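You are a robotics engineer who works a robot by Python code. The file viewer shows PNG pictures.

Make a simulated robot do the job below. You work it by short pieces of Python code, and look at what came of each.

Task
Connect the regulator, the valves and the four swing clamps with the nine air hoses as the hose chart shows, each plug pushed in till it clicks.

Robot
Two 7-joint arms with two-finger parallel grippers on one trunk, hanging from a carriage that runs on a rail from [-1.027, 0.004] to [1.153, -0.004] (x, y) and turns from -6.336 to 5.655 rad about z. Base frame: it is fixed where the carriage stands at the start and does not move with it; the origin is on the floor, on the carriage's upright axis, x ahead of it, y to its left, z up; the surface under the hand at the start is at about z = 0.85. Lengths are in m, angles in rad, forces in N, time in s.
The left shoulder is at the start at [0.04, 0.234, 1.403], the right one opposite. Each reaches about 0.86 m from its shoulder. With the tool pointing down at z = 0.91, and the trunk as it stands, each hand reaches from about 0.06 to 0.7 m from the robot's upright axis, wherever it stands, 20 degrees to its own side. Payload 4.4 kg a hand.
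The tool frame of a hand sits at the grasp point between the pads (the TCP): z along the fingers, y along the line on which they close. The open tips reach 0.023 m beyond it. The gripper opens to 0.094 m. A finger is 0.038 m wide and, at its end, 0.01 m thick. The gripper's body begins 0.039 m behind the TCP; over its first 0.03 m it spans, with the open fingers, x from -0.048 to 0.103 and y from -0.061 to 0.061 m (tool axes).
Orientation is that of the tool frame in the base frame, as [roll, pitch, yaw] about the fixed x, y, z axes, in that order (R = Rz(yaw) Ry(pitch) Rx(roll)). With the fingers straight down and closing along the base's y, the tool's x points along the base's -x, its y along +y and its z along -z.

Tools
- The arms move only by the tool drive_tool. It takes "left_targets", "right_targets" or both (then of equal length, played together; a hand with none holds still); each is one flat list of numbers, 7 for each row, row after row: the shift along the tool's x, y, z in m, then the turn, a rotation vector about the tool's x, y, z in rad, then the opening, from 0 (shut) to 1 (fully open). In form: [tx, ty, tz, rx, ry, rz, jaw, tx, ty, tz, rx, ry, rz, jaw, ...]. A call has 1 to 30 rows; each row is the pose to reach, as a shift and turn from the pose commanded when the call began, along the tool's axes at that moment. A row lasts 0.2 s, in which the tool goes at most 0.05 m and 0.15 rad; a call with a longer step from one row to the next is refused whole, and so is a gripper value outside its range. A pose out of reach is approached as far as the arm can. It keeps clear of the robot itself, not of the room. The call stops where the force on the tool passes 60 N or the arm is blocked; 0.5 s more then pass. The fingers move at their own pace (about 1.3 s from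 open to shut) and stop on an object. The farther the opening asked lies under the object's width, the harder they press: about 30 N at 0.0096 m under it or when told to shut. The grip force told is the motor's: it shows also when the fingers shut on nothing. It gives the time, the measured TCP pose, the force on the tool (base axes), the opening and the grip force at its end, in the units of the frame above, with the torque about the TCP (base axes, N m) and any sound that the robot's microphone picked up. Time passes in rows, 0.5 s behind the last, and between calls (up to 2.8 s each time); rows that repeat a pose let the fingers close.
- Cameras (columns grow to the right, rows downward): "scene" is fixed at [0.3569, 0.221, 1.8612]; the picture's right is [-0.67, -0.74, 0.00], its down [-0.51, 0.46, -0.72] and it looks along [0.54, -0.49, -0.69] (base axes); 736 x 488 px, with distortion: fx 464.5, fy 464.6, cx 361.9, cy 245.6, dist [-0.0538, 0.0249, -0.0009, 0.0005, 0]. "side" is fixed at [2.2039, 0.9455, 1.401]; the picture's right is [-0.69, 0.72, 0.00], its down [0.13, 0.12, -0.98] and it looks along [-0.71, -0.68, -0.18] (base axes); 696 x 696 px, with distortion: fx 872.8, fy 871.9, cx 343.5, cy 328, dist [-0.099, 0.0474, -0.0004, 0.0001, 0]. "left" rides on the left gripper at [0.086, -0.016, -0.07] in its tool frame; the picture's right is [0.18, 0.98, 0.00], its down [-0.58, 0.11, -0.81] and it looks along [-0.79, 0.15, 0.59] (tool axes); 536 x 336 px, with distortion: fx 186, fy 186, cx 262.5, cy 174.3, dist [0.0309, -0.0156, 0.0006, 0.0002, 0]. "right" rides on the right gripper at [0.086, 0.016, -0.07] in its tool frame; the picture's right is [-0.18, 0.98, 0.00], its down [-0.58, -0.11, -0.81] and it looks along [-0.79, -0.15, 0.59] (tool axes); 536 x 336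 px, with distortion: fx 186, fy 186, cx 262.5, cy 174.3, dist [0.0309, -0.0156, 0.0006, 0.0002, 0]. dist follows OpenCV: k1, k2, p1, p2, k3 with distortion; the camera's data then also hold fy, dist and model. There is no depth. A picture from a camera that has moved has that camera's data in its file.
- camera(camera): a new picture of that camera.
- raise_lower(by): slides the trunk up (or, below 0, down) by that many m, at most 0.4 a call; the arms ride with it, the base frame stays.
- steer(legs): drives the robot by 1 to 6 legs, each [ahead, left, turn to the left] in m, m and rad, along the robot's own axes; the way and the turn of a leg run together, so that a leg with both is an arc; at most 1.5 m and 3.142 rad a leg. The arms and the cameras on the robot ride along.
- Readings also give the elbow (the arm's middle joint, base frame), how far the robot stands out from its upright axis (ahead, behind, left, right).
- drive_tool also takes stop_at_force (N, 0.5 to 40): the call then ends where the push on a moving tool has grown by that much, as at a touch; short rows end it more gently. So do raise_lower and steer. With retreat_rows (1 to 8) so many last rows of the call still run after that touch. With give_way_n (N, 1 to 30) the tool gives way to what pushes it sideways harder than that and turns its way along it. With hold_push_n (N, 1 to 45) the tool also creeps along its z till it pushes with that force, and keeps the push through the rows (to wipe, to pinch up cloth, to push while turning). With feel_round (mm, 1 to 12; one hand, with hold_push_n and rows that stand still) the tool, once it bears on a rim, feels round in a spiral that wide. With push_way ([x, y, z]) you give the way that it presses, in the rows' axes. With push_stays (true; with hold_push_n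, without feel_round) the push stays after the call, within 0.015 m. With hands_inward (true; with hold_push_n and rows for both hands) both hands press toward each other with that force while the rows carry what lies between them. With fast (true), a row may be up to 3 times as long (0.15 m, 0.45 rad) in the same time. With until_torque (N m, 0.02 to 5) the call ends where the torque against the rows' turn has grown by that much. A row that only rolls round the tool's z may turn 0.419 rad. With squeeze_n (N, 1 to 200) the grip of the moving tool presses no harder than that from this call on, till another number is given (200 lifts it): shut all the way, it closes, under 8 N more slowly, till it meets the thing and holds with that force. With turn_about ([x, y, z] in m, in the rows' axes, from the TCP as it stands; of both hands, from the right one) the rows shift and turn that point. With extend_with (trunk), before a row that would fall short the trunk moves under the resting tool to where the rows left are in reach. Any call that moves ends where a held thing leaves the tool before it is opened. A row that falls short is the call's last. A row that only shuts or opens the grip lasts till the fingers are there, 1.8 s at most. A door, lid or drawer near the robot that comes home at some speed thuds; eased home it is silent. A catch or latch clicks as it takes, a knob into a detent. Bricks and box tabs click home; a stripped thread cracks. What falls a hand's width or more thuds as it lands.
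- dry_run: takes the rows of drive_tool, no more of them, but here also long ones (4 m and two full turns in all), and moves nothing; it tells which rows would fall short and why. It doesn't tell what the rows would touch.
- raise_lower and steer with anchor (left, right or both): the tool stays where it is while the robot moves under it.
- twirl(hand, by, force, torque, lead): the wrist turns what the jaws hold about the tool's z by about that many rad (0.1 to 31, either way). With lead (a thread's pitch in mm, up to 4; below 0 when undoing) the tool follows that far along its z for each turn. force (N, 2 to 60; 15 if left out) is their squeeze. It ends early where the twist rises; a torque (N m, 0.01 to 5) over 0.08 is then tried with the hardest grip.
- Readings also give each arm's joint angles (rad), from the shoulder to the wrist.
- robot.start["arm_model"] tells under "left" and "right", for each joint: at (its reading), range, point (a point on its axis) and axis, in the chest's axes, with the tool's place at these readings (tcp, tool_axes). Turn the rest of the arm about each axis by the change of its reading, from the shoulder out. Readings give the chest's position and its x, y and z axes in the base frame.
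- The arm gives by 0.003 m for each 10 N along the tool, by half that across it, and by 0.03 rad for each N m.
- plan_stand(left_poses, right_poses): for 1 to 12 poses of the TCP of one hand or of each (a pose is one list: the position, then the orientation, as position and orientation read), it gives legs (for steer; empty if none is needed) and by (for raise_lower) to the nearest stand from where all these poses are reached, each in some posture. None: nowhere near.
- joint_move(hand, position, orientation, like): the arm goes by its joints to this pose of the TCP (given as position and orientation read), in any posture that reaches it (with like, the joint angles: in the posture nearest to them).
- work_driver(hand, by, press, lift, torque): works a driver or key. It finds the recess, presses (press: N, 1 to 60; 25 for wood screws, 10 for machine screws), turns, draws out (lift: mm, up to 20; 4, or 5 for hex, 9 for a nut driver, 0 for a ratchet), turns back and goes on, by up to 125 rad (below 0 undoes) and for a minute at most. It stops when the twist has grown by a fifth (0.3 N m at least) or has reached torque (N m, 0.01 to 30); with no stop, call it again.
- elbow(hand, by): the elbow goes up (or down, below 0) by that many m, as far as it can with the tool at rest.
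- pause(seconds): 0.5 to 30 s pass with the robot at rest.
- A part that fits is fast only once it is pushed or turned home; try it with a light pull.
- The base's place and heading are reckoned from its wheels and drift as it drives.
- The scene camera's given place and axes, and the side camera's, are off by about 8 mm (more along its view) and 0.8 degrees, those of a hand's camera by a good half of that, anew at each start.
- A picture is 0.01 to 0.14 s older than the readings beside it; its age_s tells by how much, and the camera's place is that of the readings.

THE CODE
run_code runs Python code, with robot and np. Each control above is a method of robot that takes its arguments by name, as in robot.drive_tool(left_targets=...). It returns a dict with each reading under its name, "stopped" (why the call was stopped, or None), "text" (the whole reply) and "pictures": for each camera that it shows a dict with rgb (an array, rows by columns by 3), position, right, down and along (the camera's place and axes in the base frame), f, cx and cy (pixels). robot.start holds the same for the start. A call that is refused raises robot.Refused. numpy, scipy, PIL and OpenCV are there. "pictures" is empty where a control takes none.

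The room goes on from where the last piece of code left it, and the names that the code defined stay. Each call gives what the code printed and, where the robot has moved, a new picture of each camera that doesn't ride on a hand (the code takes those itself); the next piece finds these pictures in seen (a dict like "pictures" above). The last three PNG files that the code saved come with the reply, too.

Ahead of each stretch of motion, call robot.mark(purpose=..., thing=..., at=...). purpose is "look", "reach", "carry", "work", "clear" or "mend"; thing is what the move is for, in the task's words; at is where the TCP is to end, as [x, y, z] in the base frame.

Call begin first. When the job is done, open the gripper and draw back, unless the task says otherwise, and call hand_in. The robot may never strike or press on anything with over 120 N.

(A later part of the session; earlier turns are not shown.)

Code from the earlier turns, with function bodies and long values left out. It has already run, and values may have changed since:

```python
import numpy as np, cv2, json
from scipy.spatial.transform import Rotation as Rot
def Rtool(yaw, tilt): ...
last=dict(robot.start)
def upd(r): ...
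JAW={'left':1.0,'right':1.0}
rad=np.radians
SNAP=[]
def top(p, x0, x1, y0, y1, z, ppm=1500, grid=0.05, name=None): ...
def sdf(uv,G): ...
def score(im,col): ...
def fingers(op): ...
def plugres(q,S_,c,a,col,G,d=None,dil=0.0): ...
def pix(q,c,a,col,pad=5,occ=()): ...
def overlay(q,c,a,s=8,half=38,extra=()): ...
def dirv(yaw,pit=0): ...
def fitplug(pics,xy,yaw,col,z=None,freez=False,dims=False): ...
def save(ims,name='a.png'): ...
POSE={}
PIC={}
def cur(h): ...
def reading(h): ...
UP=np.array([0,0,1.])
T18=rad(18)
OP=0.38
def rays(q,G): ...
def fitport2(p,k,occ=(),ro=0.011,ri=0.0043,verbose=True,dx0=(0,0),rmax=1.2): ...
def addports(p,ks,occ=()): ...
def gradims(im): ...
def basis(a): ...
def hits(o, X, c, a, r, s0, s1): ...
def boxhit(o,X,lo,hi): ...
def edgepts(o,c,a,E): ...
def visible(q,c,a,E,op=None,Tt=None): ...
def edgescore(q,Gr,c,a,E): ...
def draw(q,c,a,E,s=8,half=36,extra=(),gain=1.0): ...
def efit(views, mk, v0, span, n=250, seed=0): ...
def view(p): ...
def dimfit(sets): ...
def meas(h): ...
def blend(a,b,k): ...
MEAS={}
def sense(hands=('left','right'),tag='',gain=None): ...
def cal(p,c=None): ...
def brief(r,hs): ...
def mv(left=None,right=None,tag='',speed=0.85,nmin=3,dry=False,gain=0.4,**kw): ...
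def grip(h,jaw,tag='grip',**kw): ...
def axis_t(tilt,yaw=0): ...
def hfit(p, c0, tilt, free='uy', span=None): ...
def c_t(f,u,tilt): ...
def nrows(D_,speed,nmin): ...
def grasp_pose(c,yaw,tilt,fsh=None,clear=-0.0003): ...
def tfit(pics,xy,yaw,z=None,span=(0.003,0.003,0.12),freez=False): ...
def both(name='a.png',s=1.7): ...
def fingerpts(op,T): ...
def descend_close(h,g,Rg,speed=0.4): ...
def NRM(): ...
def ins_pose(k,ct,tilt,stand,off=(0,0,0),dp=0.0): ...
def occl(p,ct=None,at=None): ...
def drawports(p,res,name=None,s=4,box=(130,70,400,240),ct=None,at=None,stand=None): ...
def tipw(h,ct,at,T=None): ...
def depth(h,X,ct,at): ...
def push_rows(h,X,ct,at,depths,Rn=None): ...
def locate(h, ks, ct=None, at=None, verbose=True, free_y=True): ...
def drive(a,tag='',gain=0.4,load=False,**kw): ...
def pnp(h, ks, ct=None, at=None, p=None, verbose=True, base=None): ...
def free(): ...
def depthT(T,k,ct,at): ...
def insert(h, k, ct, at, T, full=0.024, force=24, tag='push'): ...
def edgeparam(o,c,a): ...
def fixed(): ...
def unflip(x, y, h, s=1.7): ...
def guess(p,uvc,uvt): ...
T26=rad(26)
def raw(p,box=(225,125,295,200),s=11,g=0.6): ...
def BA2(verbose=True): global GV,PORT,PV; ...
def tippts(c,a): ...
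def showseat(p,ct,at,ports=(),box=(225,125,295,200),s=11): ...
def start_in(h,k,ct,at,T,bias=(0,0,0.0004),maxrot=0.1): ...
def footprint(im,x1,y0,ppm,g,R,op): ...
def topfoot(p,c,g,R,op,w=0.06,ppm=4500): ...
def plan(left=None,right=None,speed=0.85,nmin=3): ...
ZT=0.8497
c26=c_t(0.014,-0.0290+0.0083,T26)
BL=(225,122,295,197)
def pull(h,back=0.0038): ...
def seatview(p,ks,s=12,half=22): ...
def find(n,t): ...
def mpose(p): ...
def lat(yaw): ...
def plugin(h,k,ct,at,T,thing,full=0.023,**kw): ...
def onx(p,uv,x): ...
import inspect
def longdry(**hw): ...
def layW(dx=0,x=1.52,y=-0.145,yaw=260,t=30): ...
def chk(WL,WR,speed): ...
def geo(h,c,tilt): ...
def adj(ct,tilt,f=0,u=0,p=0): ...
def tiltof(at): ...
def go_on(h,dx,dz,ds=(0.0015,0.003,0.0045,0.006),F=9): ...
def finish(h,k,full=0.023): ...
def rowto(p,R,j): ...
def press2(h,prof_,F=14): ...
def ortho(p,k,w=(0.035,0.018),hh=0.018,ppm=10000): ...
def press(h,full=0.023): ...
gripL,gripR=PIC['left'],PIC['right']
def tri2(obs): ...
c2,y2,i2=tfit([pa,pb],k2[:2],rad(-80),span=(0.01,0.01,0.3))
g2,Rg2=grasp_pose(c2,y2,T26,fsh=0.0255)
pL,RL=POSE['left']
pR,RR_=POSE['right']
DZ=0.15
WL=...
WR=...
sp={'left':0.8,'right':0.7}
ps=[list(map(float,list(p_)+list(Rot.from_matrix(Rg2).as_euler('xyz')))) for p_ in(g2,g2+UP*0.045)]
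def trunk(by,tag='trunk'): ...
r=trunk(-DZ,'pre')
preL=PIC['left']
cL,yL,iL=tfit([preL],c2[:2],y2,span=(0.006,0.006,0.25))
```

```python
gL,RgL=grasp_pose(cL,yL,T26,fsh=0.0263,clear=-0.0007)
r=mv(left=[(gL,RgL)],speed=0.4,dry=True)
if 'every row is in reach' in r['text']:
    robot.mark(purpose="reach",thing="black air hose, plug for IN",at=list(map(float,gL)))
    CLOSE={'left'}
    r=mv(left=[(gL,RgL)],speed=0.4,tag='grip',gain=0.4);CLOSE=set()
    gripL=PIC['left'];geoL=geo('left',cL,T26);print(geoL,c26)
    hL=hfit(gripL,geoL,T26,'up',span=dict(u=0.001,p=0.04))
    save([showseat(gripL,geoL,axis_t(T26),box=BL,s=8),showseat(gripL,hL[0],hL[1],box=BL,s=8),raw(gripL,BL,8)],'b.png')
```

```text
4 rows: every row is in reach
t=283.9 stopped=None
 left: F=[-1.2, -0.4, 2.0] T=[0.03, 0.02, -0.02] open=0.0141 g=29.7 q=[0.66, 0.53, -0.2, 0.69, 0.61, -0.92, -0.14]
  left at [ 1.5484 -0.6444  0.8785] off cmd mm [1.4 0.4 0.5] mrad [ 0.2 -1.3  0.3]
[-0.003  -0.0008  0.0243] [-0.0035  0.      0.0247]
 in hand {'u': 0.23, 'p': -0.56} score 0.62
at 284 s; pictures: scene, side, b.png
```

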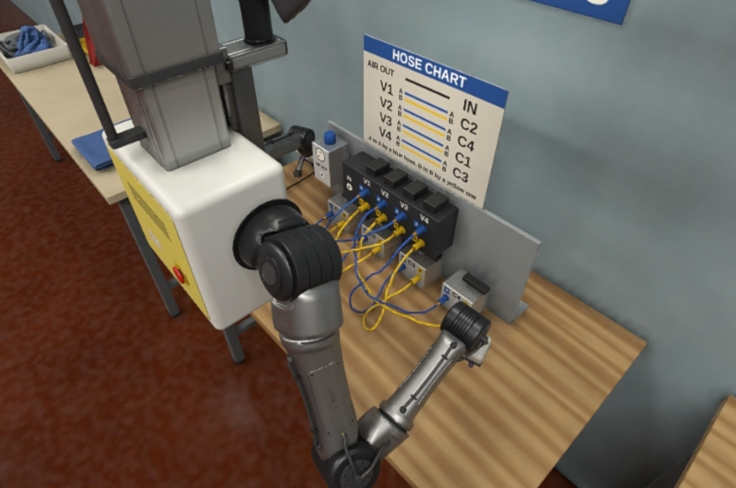

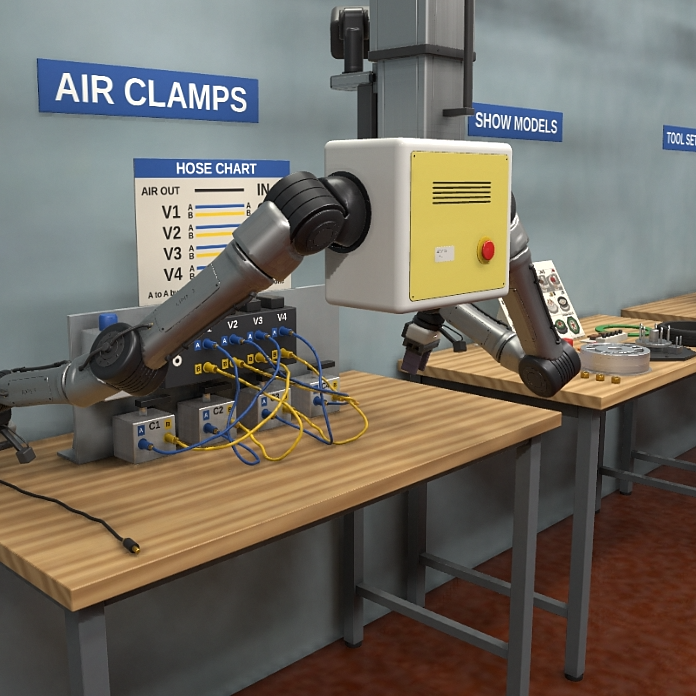

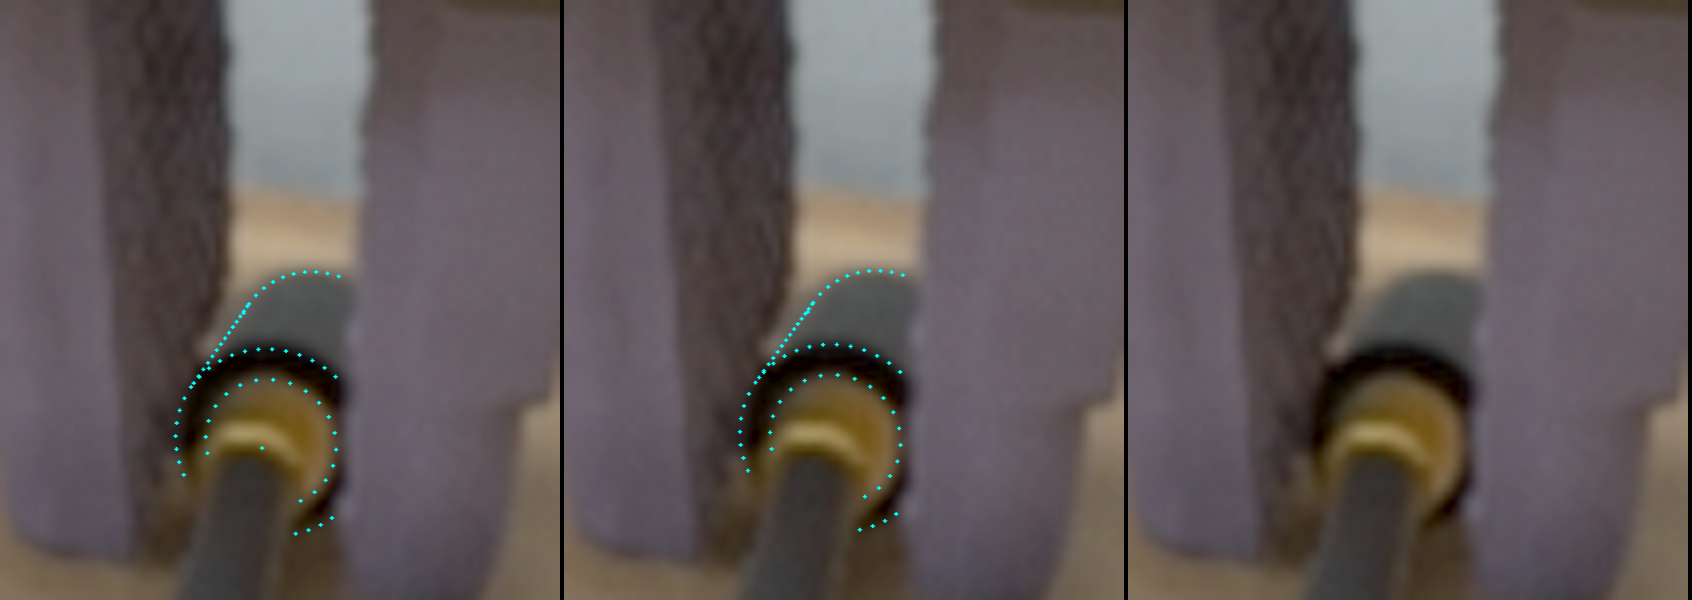

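```python
ctL,atL=adj(geoL,T26,0.6,0.0,-0.3)
sL=ins_pose('IN',ctL,tiltof(atL),0.016)
robot.mark(purpose="carry",thing="black air hose, plug for IN",at=list(map(float,sL[0])))
r=trunk(DZ,'lift')
WL=[((1.515,-0.555,1.14),Rtool(rad(-92),rad(33))),((1.435,-0.445,1.215),Rtool(rad(-108),rad(38))),((1.305,-0.405,1.18),Rtool(rad(-113),rad(34))),((1.205,-0.41,1.10),Rtool(rad(-97),rad(28))),sL]
r=mv(left=WL,speed=0.7,dry=True)
Sc,Sd=fixed();top(Sd,1.10,1.68,-0.52,-0.04,ZT+0.005,1500,0.05,'b.png')
save([showseat(PIC['left'],ctL,atL,box=BL,s=8)],'a.png')
```

```text
t=286.3 stopped=None
 left: F=[0.5, -1.1, 0.4] T=[0.0, 0.01, 0.01] open=0.0141 g=30.2 q=[0.66, 0.53, -0.21, 0.69, 0.62, -0.92, -0.13]
 right: F=[0.7, 0.1, -0.5] T=[0.01, 0.02, -0.01] open=0.0356 g=0.1 q=[-0.27, 0.43, 0.29, 2.24, 0.61, -1.71, -0.2]
chest moved 0.1512
left [ 1.5473 -0.6435  1.0262] off [-0.2  1.2 -2.1]
right [ 0.629  -0.3306  1.131 ] off [-1.2 -0.8 -1.5]
23 rows: every row is in reach
at 286 s; pictures: scene, side, b.png, a.png
```

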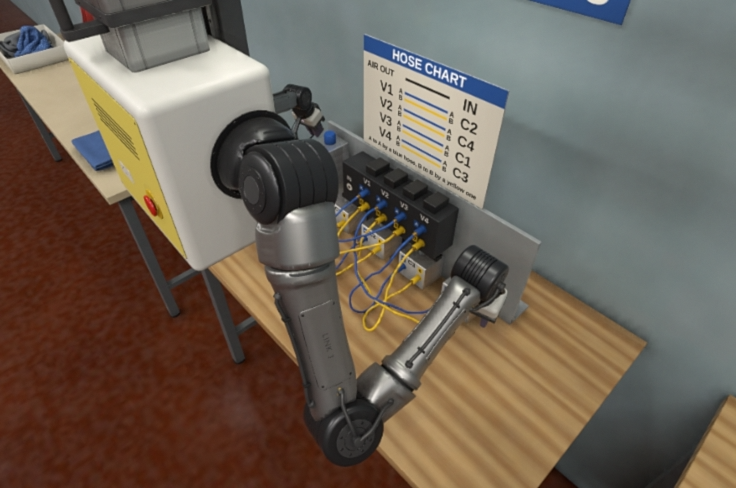

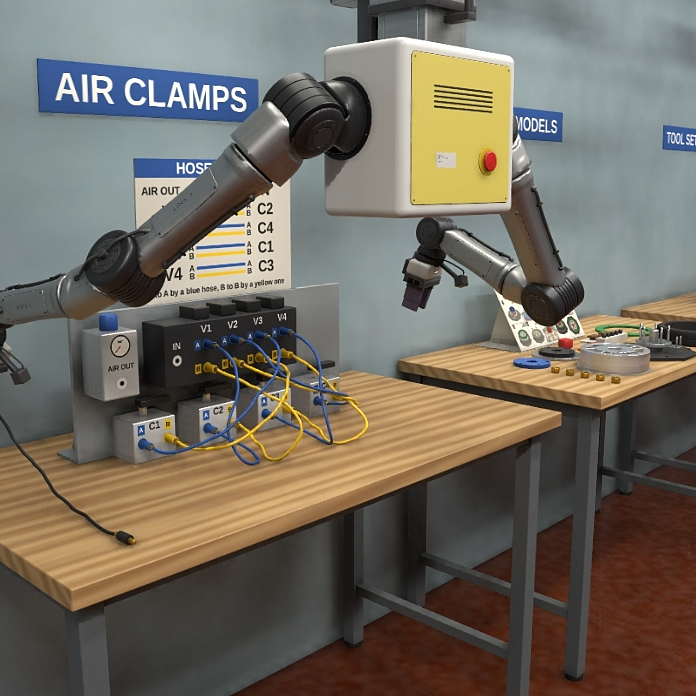

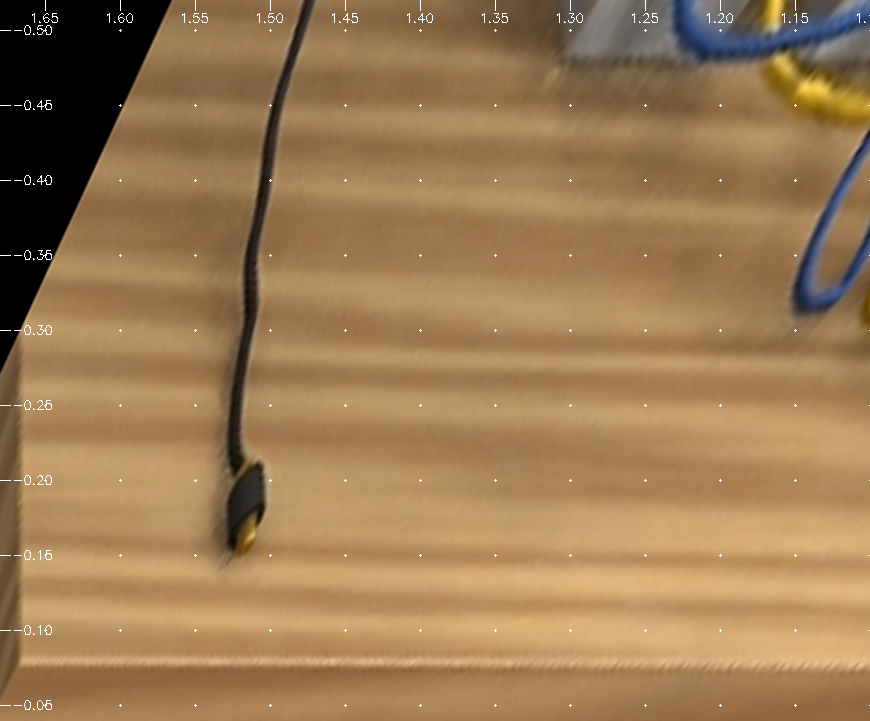

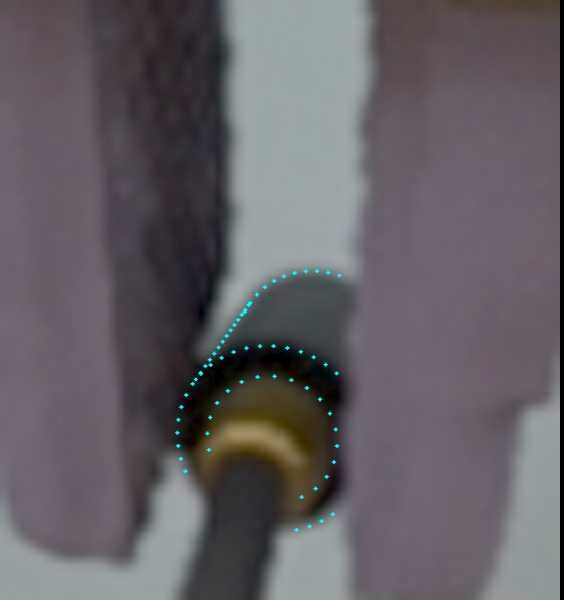

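```python
WL=[((1.52,-0.565,1.14),Rtool(rad(-92),rad(33))),((1.44,-0.455,1.225),Rtool(rad(-108),rad(38))),((1.295,-0.41,1.195),Rtool(rad(-115),rad(34))),((1.20,-0.412,1.11),Rtool(rad(-98),rad(28))),sL]
r=mv(left=WL,speed=0.72,dry=True)
if 'every row is in reach' in r['text']:
    robot.mark(purpose="carry",thing="black air hose, plug for IN",at=list(map(float,sL[0])))
    r=mv(left=WL,speed=0.72,tag='carry',gain=0.7)
    both()
    TL=pnp('left',free(),ctL,atL);depthT(TL,'IN',ctL,atL)
    save([showseat(PIC['left'],ctL,atL,['IN'],box=BL,s=9),raw(PIC['left'],BL,9),ortho(PIC['left'],'IN',w=(0.018,0.018),hh=0.03)],'b.png')
```

```text
23 rows: every row is in reach
t=291.4 stopped=None
 left: F=[-0.6, -0.3, -0.5] T=[-0.02, 0.0, -0.04] open=0.0141 g=29.8 q=[0.02, 0.32, -0.44, 2.01, 0.08, -1.48, 0.55]
  left at [ 1.1929 -0.4317  1.0656] off cmd mm [1.8 1.6 1.4] mrad [ 0.1  6.  -2.6]
 pnp mm [-0.61 -0.77  0.57] mrad [-0.4 -0.3 -0.8] | OUT:[-0.  0.]
  tip depth mm -16.8 lateral x,z [1. 2.] axis off deg [-0.2  0. ]
at 291 s; pictures: scene, side, a.png, b.png
```

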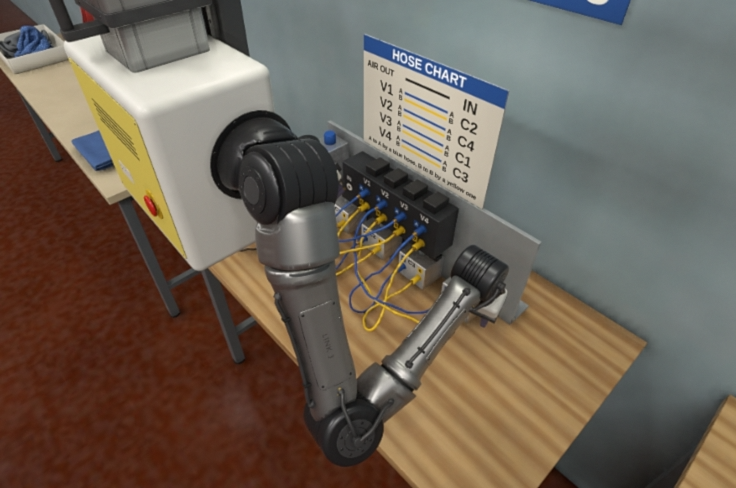

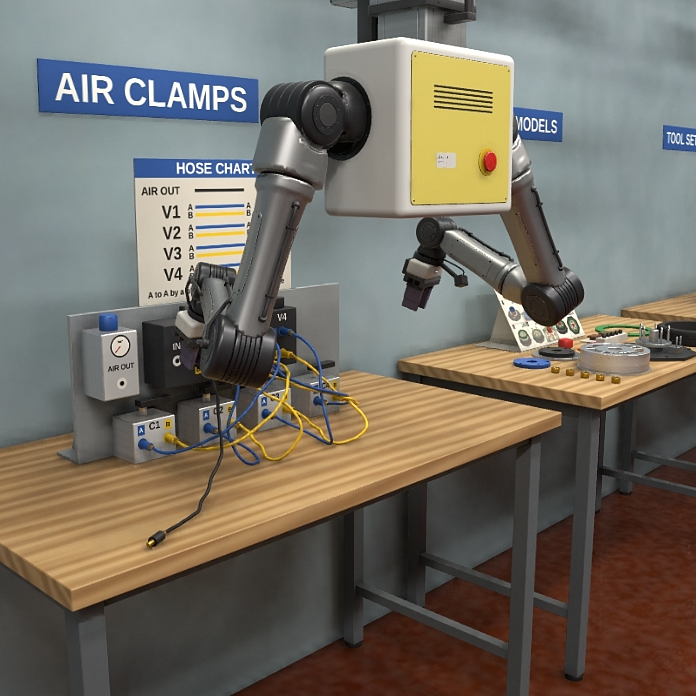

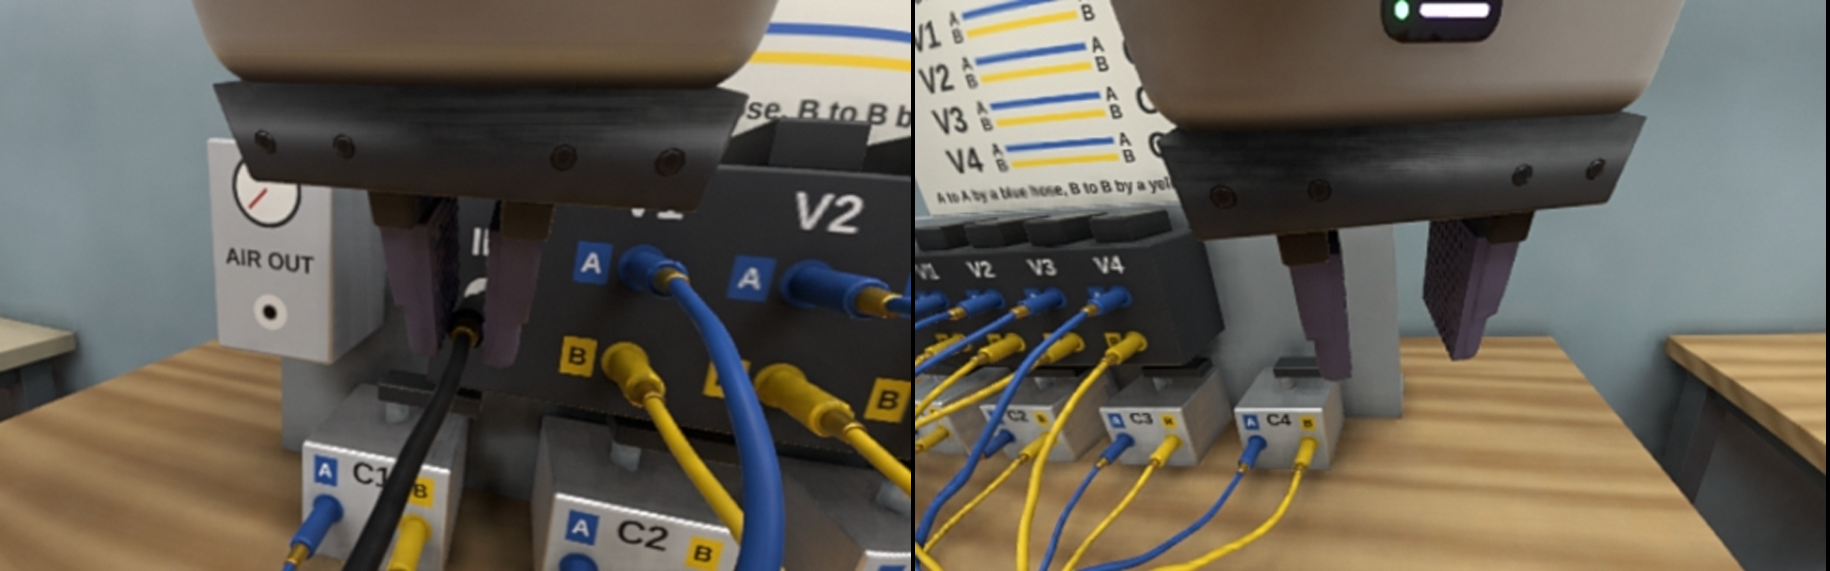

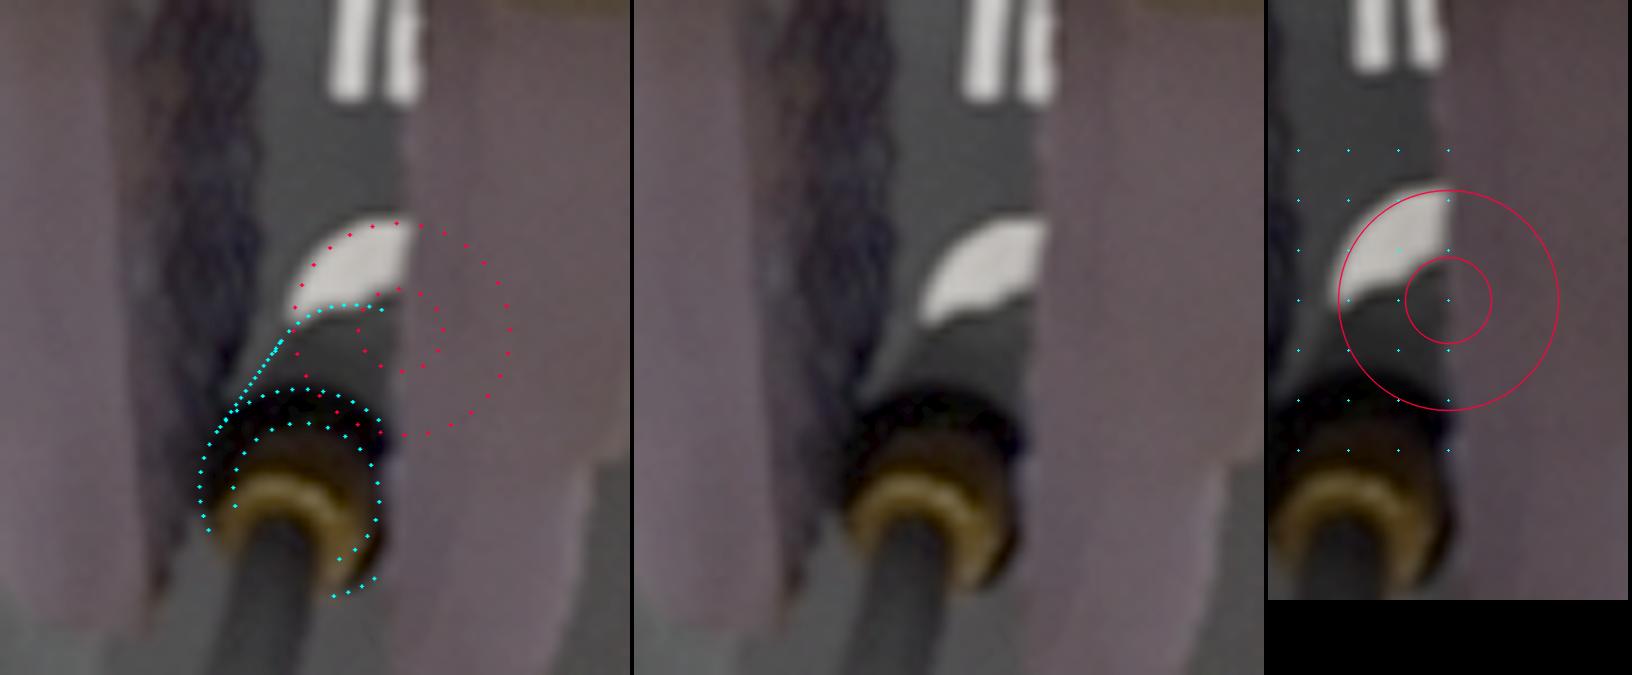

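```python
ok=plugin('left','IN',ctL,atL,TL,"black air hose plug into IN",bias=(0,0,0.0004))
both()
save([showseat(PIC['left'],ctL,atL,['IN'],box=BL,s=9),raw(PIC['left'],BL,9)],'b.png')
Sc,Sd=fixed();top(Sd,1.10,1.68,-0.52,-0.04,ZT+0.008,1500,0.05,'c.png')
```

```text
t=293.4 stopped=None
 left: F=[1.6, 4.0, -0.5] T=[0.02, -0.04, 0.03] open=0.014 g=30.0 q=[0.08, 0.31, -0.44, 1.95, 0.09, -1.48, 0.53]
  left at [ 1.1905 -0.4532  1.0642] off cmd mm [-0.6  1.  -0.4] mrad [ 2.6 -3.1  0. ]
  tip depth mm 4.2 lateral x,z [-0.7  0.5] axis off deg [-0.  -0.1]
t=294.7 stopped=None
 left: F=[2.1, 25.0, 4.0] T=[0.46, -0.02, 0.1] open=0.014 g=29.7 q=[0.11, 0.3, -0.44, 1.92, 0.11, -1.5, 0.52]
 | heard: snap
  left at [ 1.1915 -0.462   1.0648] off cmd mm [ 0.4 10.3 -1.2] mrad [27.7 -3.2 -2.3]
  tip depth mm 12.3 lateral x,z [ 0.2 -0.7] axis off deg [-0.1 -1.6]
t=295.7 stopped=None
 left: F=[-0.3, -5.7, -2.0] T=[-0.01, 0.02, 0.04] open=0.014 g=29.6 q=[0.09, 0.3, -0.44, 1.93, 0.09, -1.46, 0.52]
 | left_mean force: [0.57, -5.36, -1.66]
 | right_mean force: [-0.1, -0.24, 0.1]
  left at [ 1.1908 -0.4603  1.0635] off cmd mm [-0.3 -2.6 -0.7] mrad [-5.5 -2.1 -3.1]
  tip depth mm 11.5 lateral x,z [-0.4  0.2] axis off deg [-0.2  0.3]
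HOLDS
at 296 s; pictures: scene, side, a.png, b.png, c.png
```

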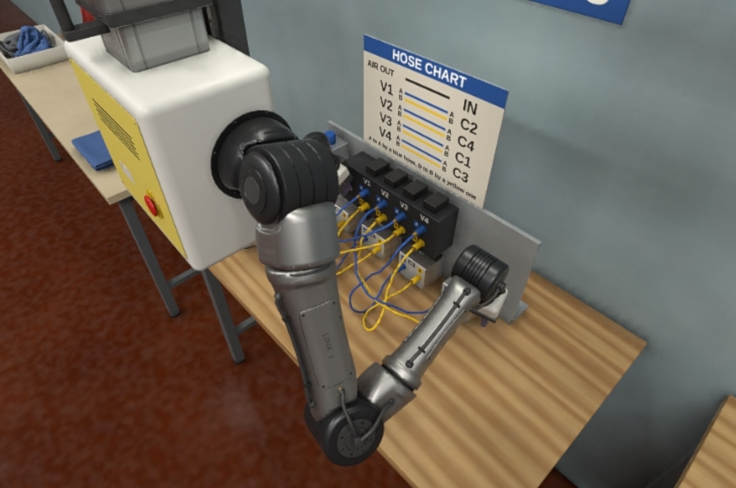

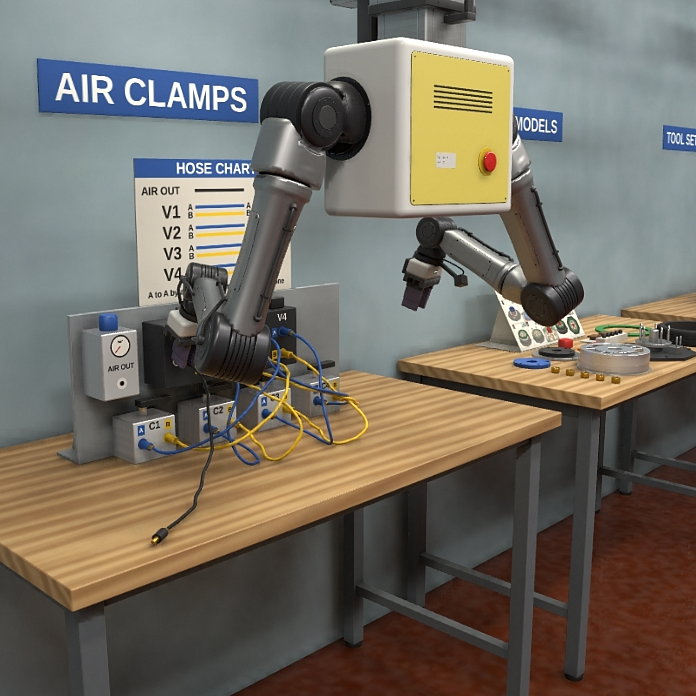

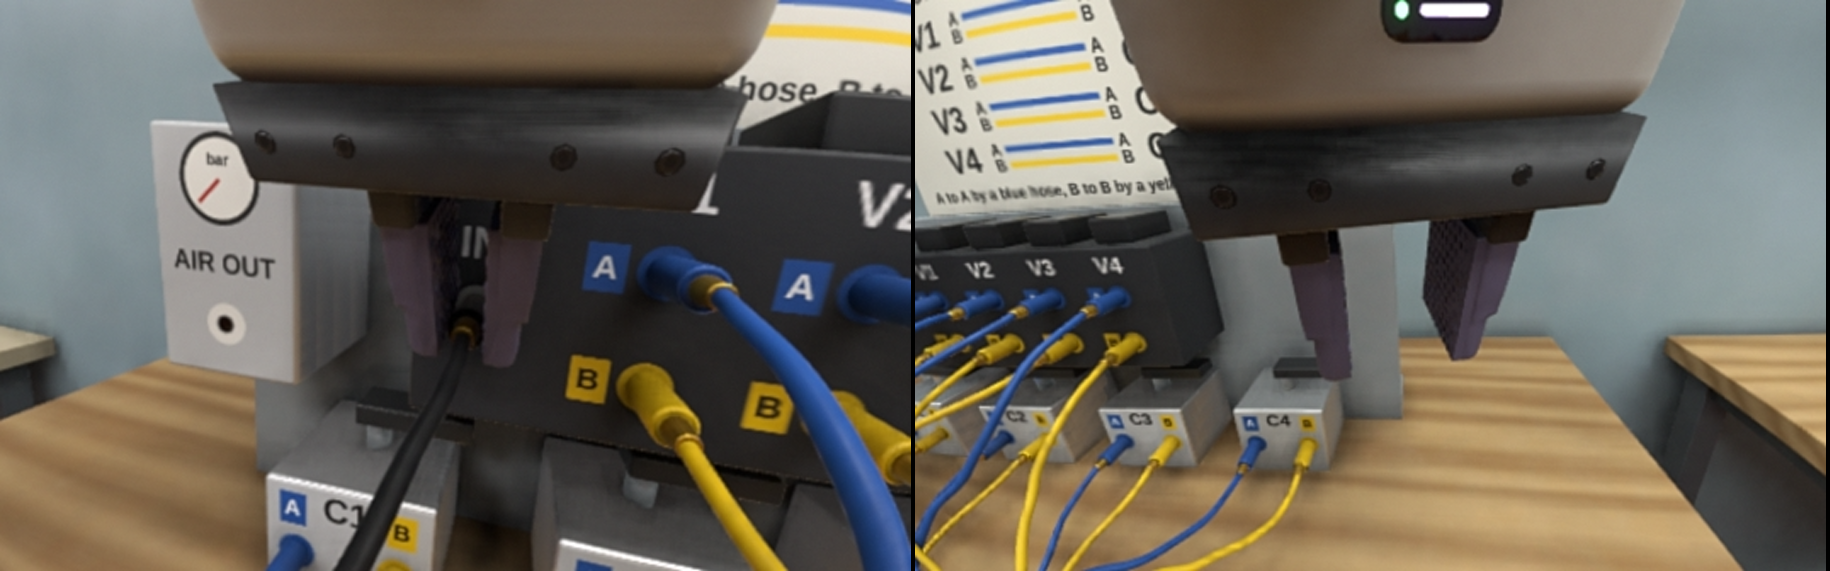

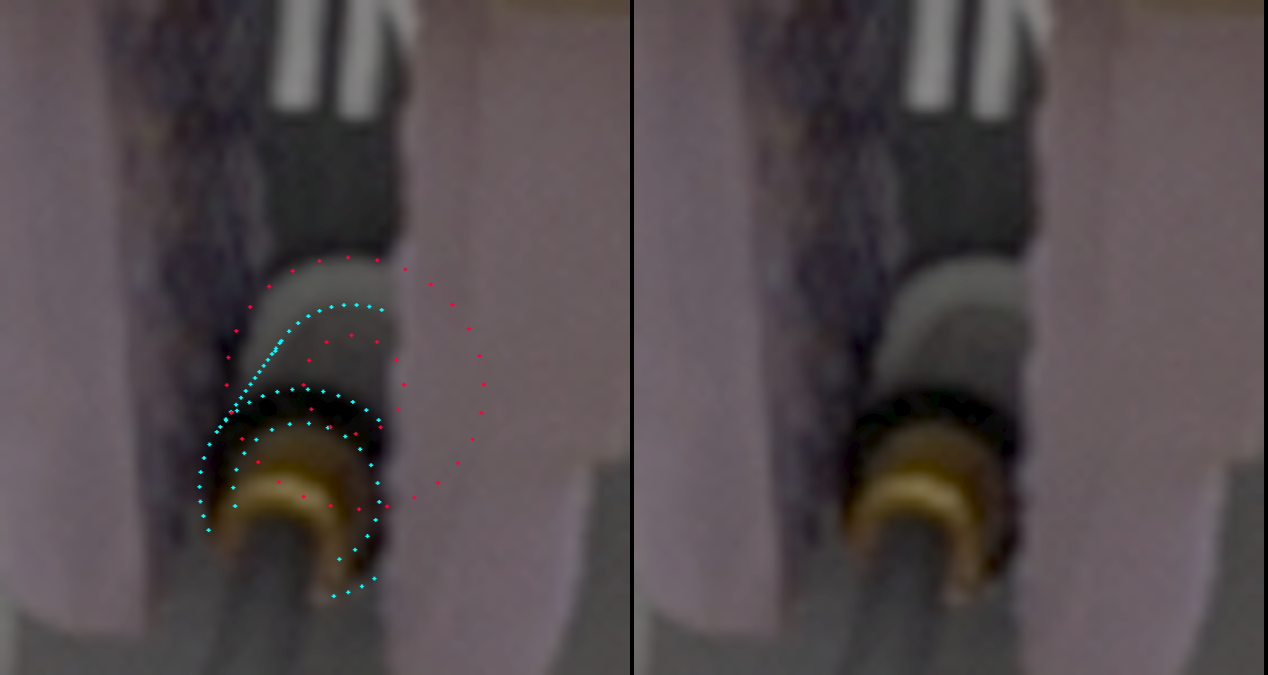

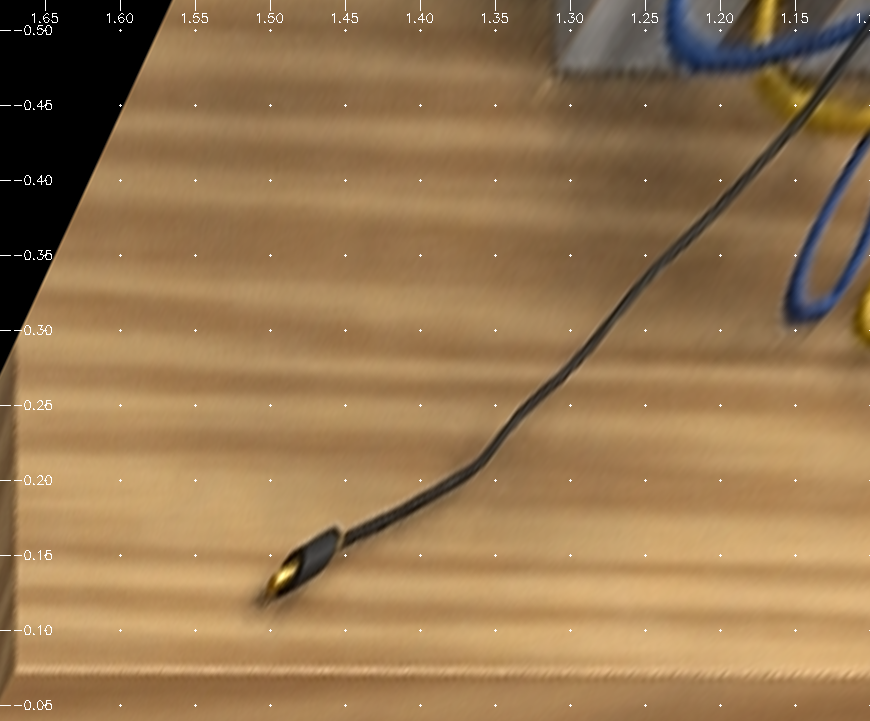

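```python
c1,y1,i1=tfit([Sd],(1.48,-0.147),rad(30),span=(0.008,0.008,0.3))
g1,Rg1=grasp_pose(c1,y1,T26,fsh=0.0265)
pL,RL=POSE['left'];JAW['left']=OP;DELAY={'left':1}
WL=[(pL+np.array([0,0.025,0.035]),RL),((1.25,-0.375,1.125),Rtool(rad(-70),T26)),((1.385,-0.26,1.06),Rtool(rad(-15),T26)),(g1+np.array([-0.01,-0.01,0.10]),Rtool(y1-rad(5),T26)),(g1+UP*0.045,Rg1)]
r=mv(left=WL,speed=0.85,dry=True)
if 'every row is in reach' in r['text']:
    robot.mark(purpose="reach",thing="black air hose, plug for AIR OUT",at=list(map(float,g1)))
    r=mv(left=WL,speed=0.85,tag='pre',gain=0.7);DELAY={}
    preL=PIC['left'];both()
    cL,yL,iL=tfit([preL],c1[:2],y1,span=(0.006,0.006,0.25))
    save([iL[0],i1[0]],'b.png')
```

```text
plug [ 1.4767 -0.1448  0.8577] yaw 31.8 score 0.772
25 rows: every row is in reach
t=302.2 stopped=None
 left: F=[0.6, 0.4, -0.3] T=[0.0, -0.01, 0.04] open=0.0353 g=0.1 q=[-0.46, -0.02, 0.47, 1.83, -0.26, -1.48, 1.74]
  left at [ 1.4661 -0.1513  0.9257] off cmd mm [0.8 0.6 2.3] mrad [ 6.4 -0.8  2.4]
plug [ 1.4755 -0.1492  0.8577] yaw 31.7 score 0.635
at 302 s; pictures: scene, side, a.png, b.png
```

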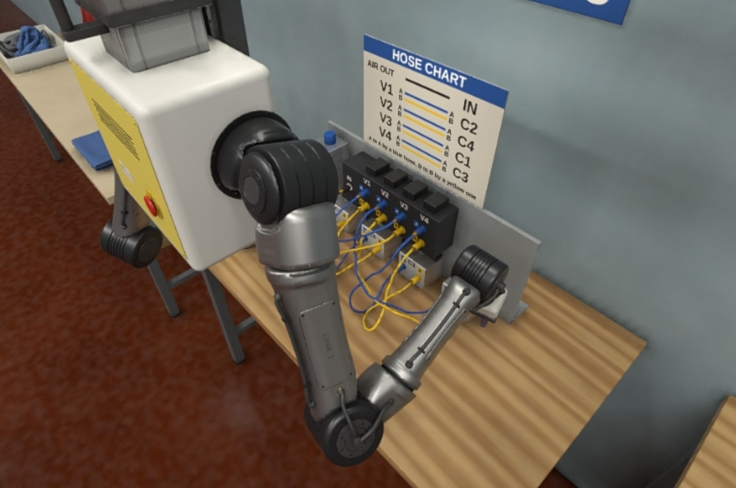

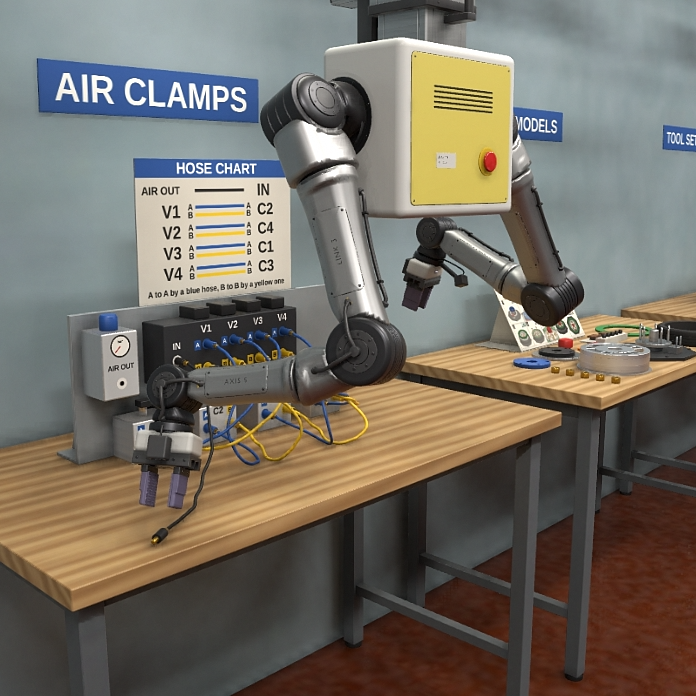

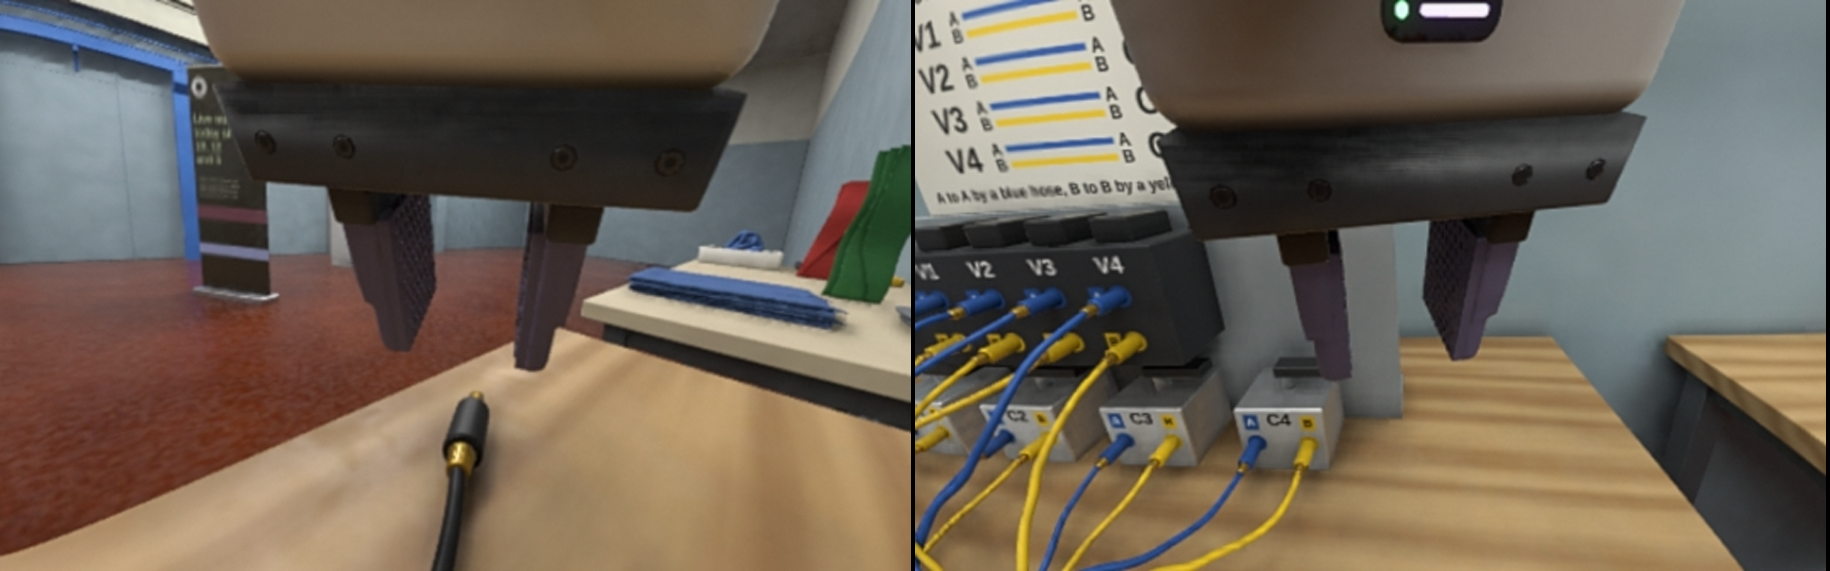

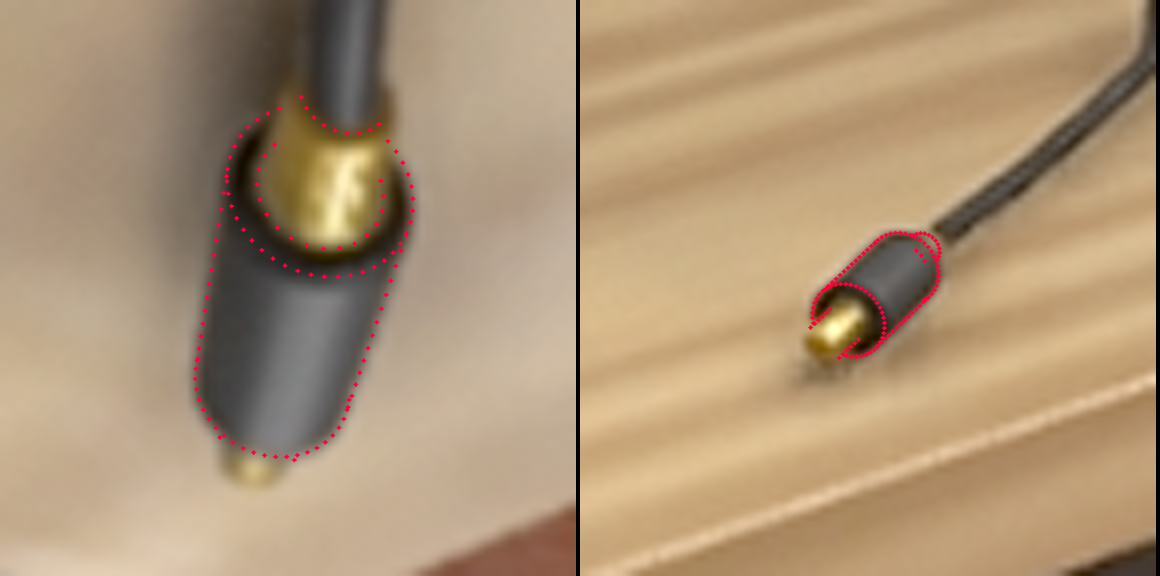

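```python
gL,RgL=grasp_pose(cL,yL-rad(0.8),T26,fsh=0.0265,clear=-0.0005)
robot.mark(purpose="reach",thing="black air hose, plug for AIR OUT",at=list(map(float,gL)))
CLOSE={'left'}
r=mv(left=[(gL,RgL)],speed=0.4,tag='grip',gain=0.4);CLOSE=set()
gripL=PIC['left'];geoL=geo('left',cL,T26);print(geoL,c26)
hL=hfit(gripL,geoL,T26,'up',span=dict(u=0.001,p=0.04))
save([showseat(gripL,geoL,axis_t(T26),box=BL,s=8),showseat(gripL,hL[0],hL[1],box=BL,s=8),raw(gripL,BL,8)],'b.png')
```

```text
t=304.1 stopped=None
 left: F=[-0.1, -0.2, 0.8] T=[0.01, 0.0, -0.04] open=0.0141 g=29.8 q=[-0.42, -0.02, 0.46, 1.66, -0.29, -1.35, 1.77]
  left at [ 1.4633 -0.1563  0.8788] off cmd mm [-0.5 -0.1  0.6] mrad [-2.6  0.4  3.8]
[-0.0032 -0.0008  0.0246] [-0.0035  0.      0.0247]
 in hand {'u': 0.08, 'p': 0.85} score 0.636
at 304 s; pictures: scene, side, b.png
```

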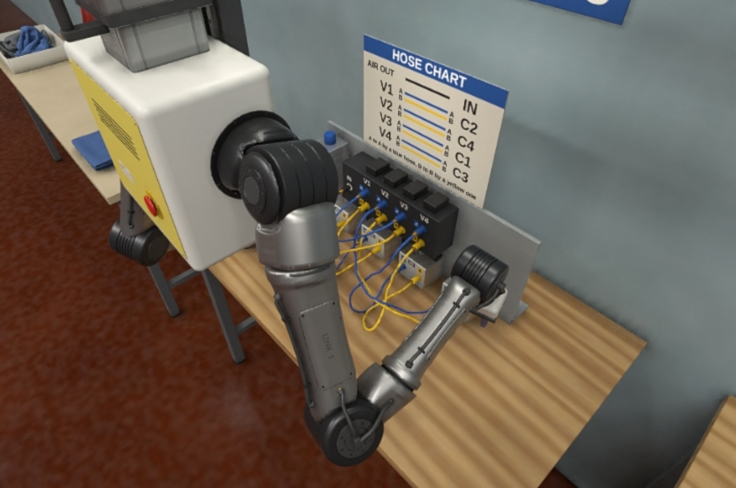

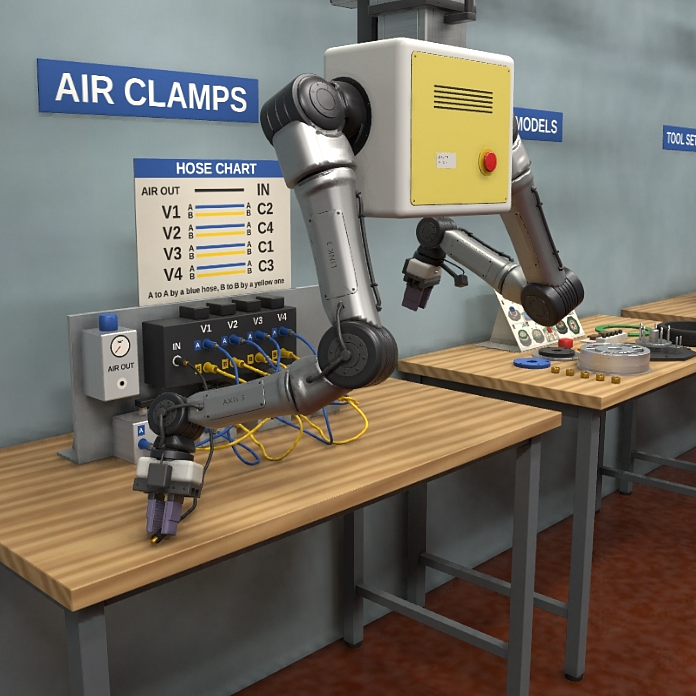

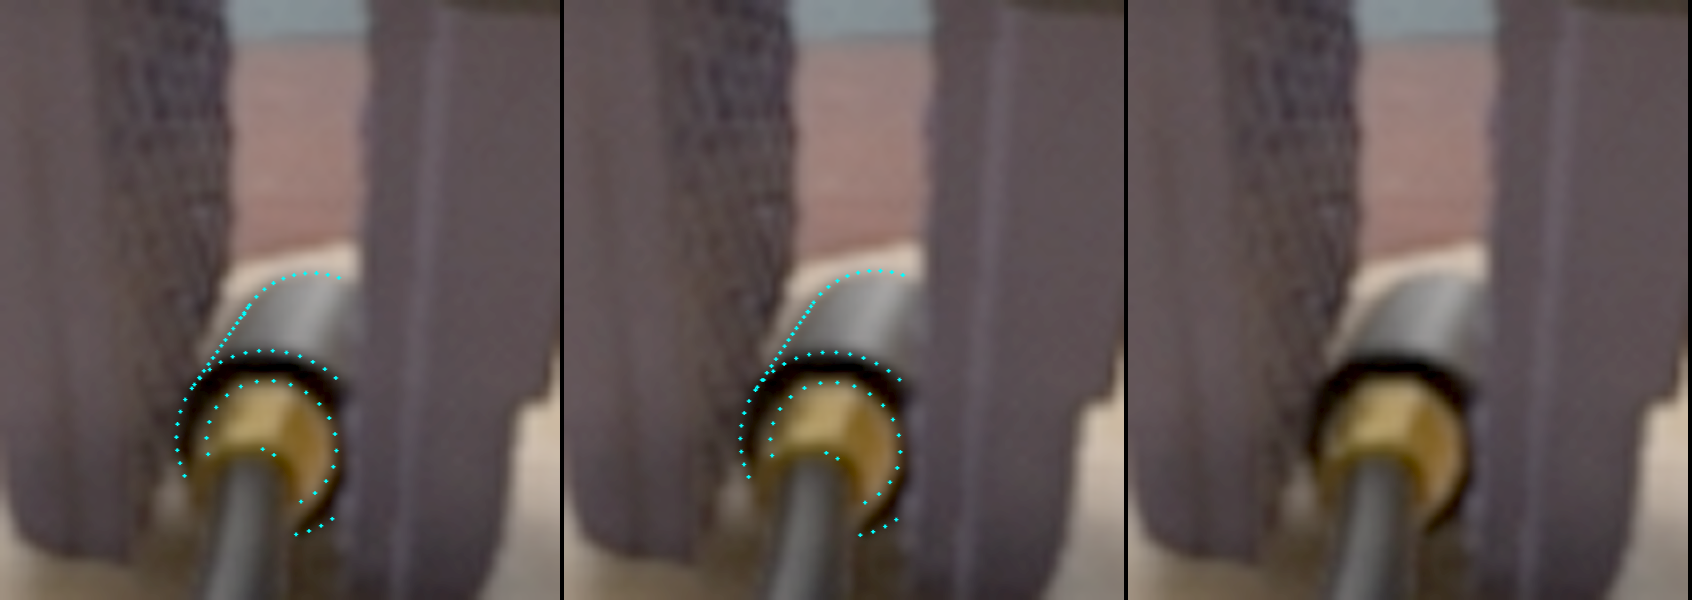

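```python
ctL,atL=adj(geoL,T26,0.3,0.0,0.1)
sL=ins_pose('OUT',ctL,tiltof(atL),0.016);pL,RL=POSE['left']
WL=[(pL+np.array([-0.005,-0.008,0.05]),RL),((1.465,-0.235,1.02),Rtool(rad(-5),T26)),((1.425,-0.335,1.07),Rtool(rad(-50),T26)),((1.343,-0.405,1.058),Rtool(rad(-84),T26)),sL]
r=mv(left=WL,speed=0.85,dry=True)
if 'every row is in reach' in r['text']:
    robot.mark(purpose="carry",thing="black air hose, plug for AIR OUT",at=list(map(float,sL[0])))
    r=mv(left=WL,speed=0.85,tag='carry',gain=0.7)
    both()
    TL=pnp('left',free(),ctL,atL);depthT(TL,'OUT',ctL,atL)
    save([showseat(PIC['left'],ctL,atL,['OUT'],box=BL,s=9),raw(PIC['left'],BL,9,1.0),ortho(PIC['left'],'OUT',w=(0.018,0.018),hh=0.03)],'b.png')
```

```text
24 rows: every row is in reach
t=309.3 stopped=None
 left: F=[0.9, 0.2, -0.6] T=[-0.01, -0.05, -0.02] open=0.0142 g=30.3 q=[-0.07, 0.55, -0.27, 1.94, 0.32, -1.27, 0.44]
  left at [ 1.3185 -0.4336  1.0386] off cmd mm [-2.5  0.1 -0.9] mrad [-3.2 -0.2 -3.9]
 pnp mm [0. 0. 0.] mrad [0. 0. 0.] | 
  tip depth mm -16.1 lateral x,z [-2.7 -0.7] axis off deg [-0.2  0.2]
at 309 s; pictures: scene, side, a.png, b.png
```

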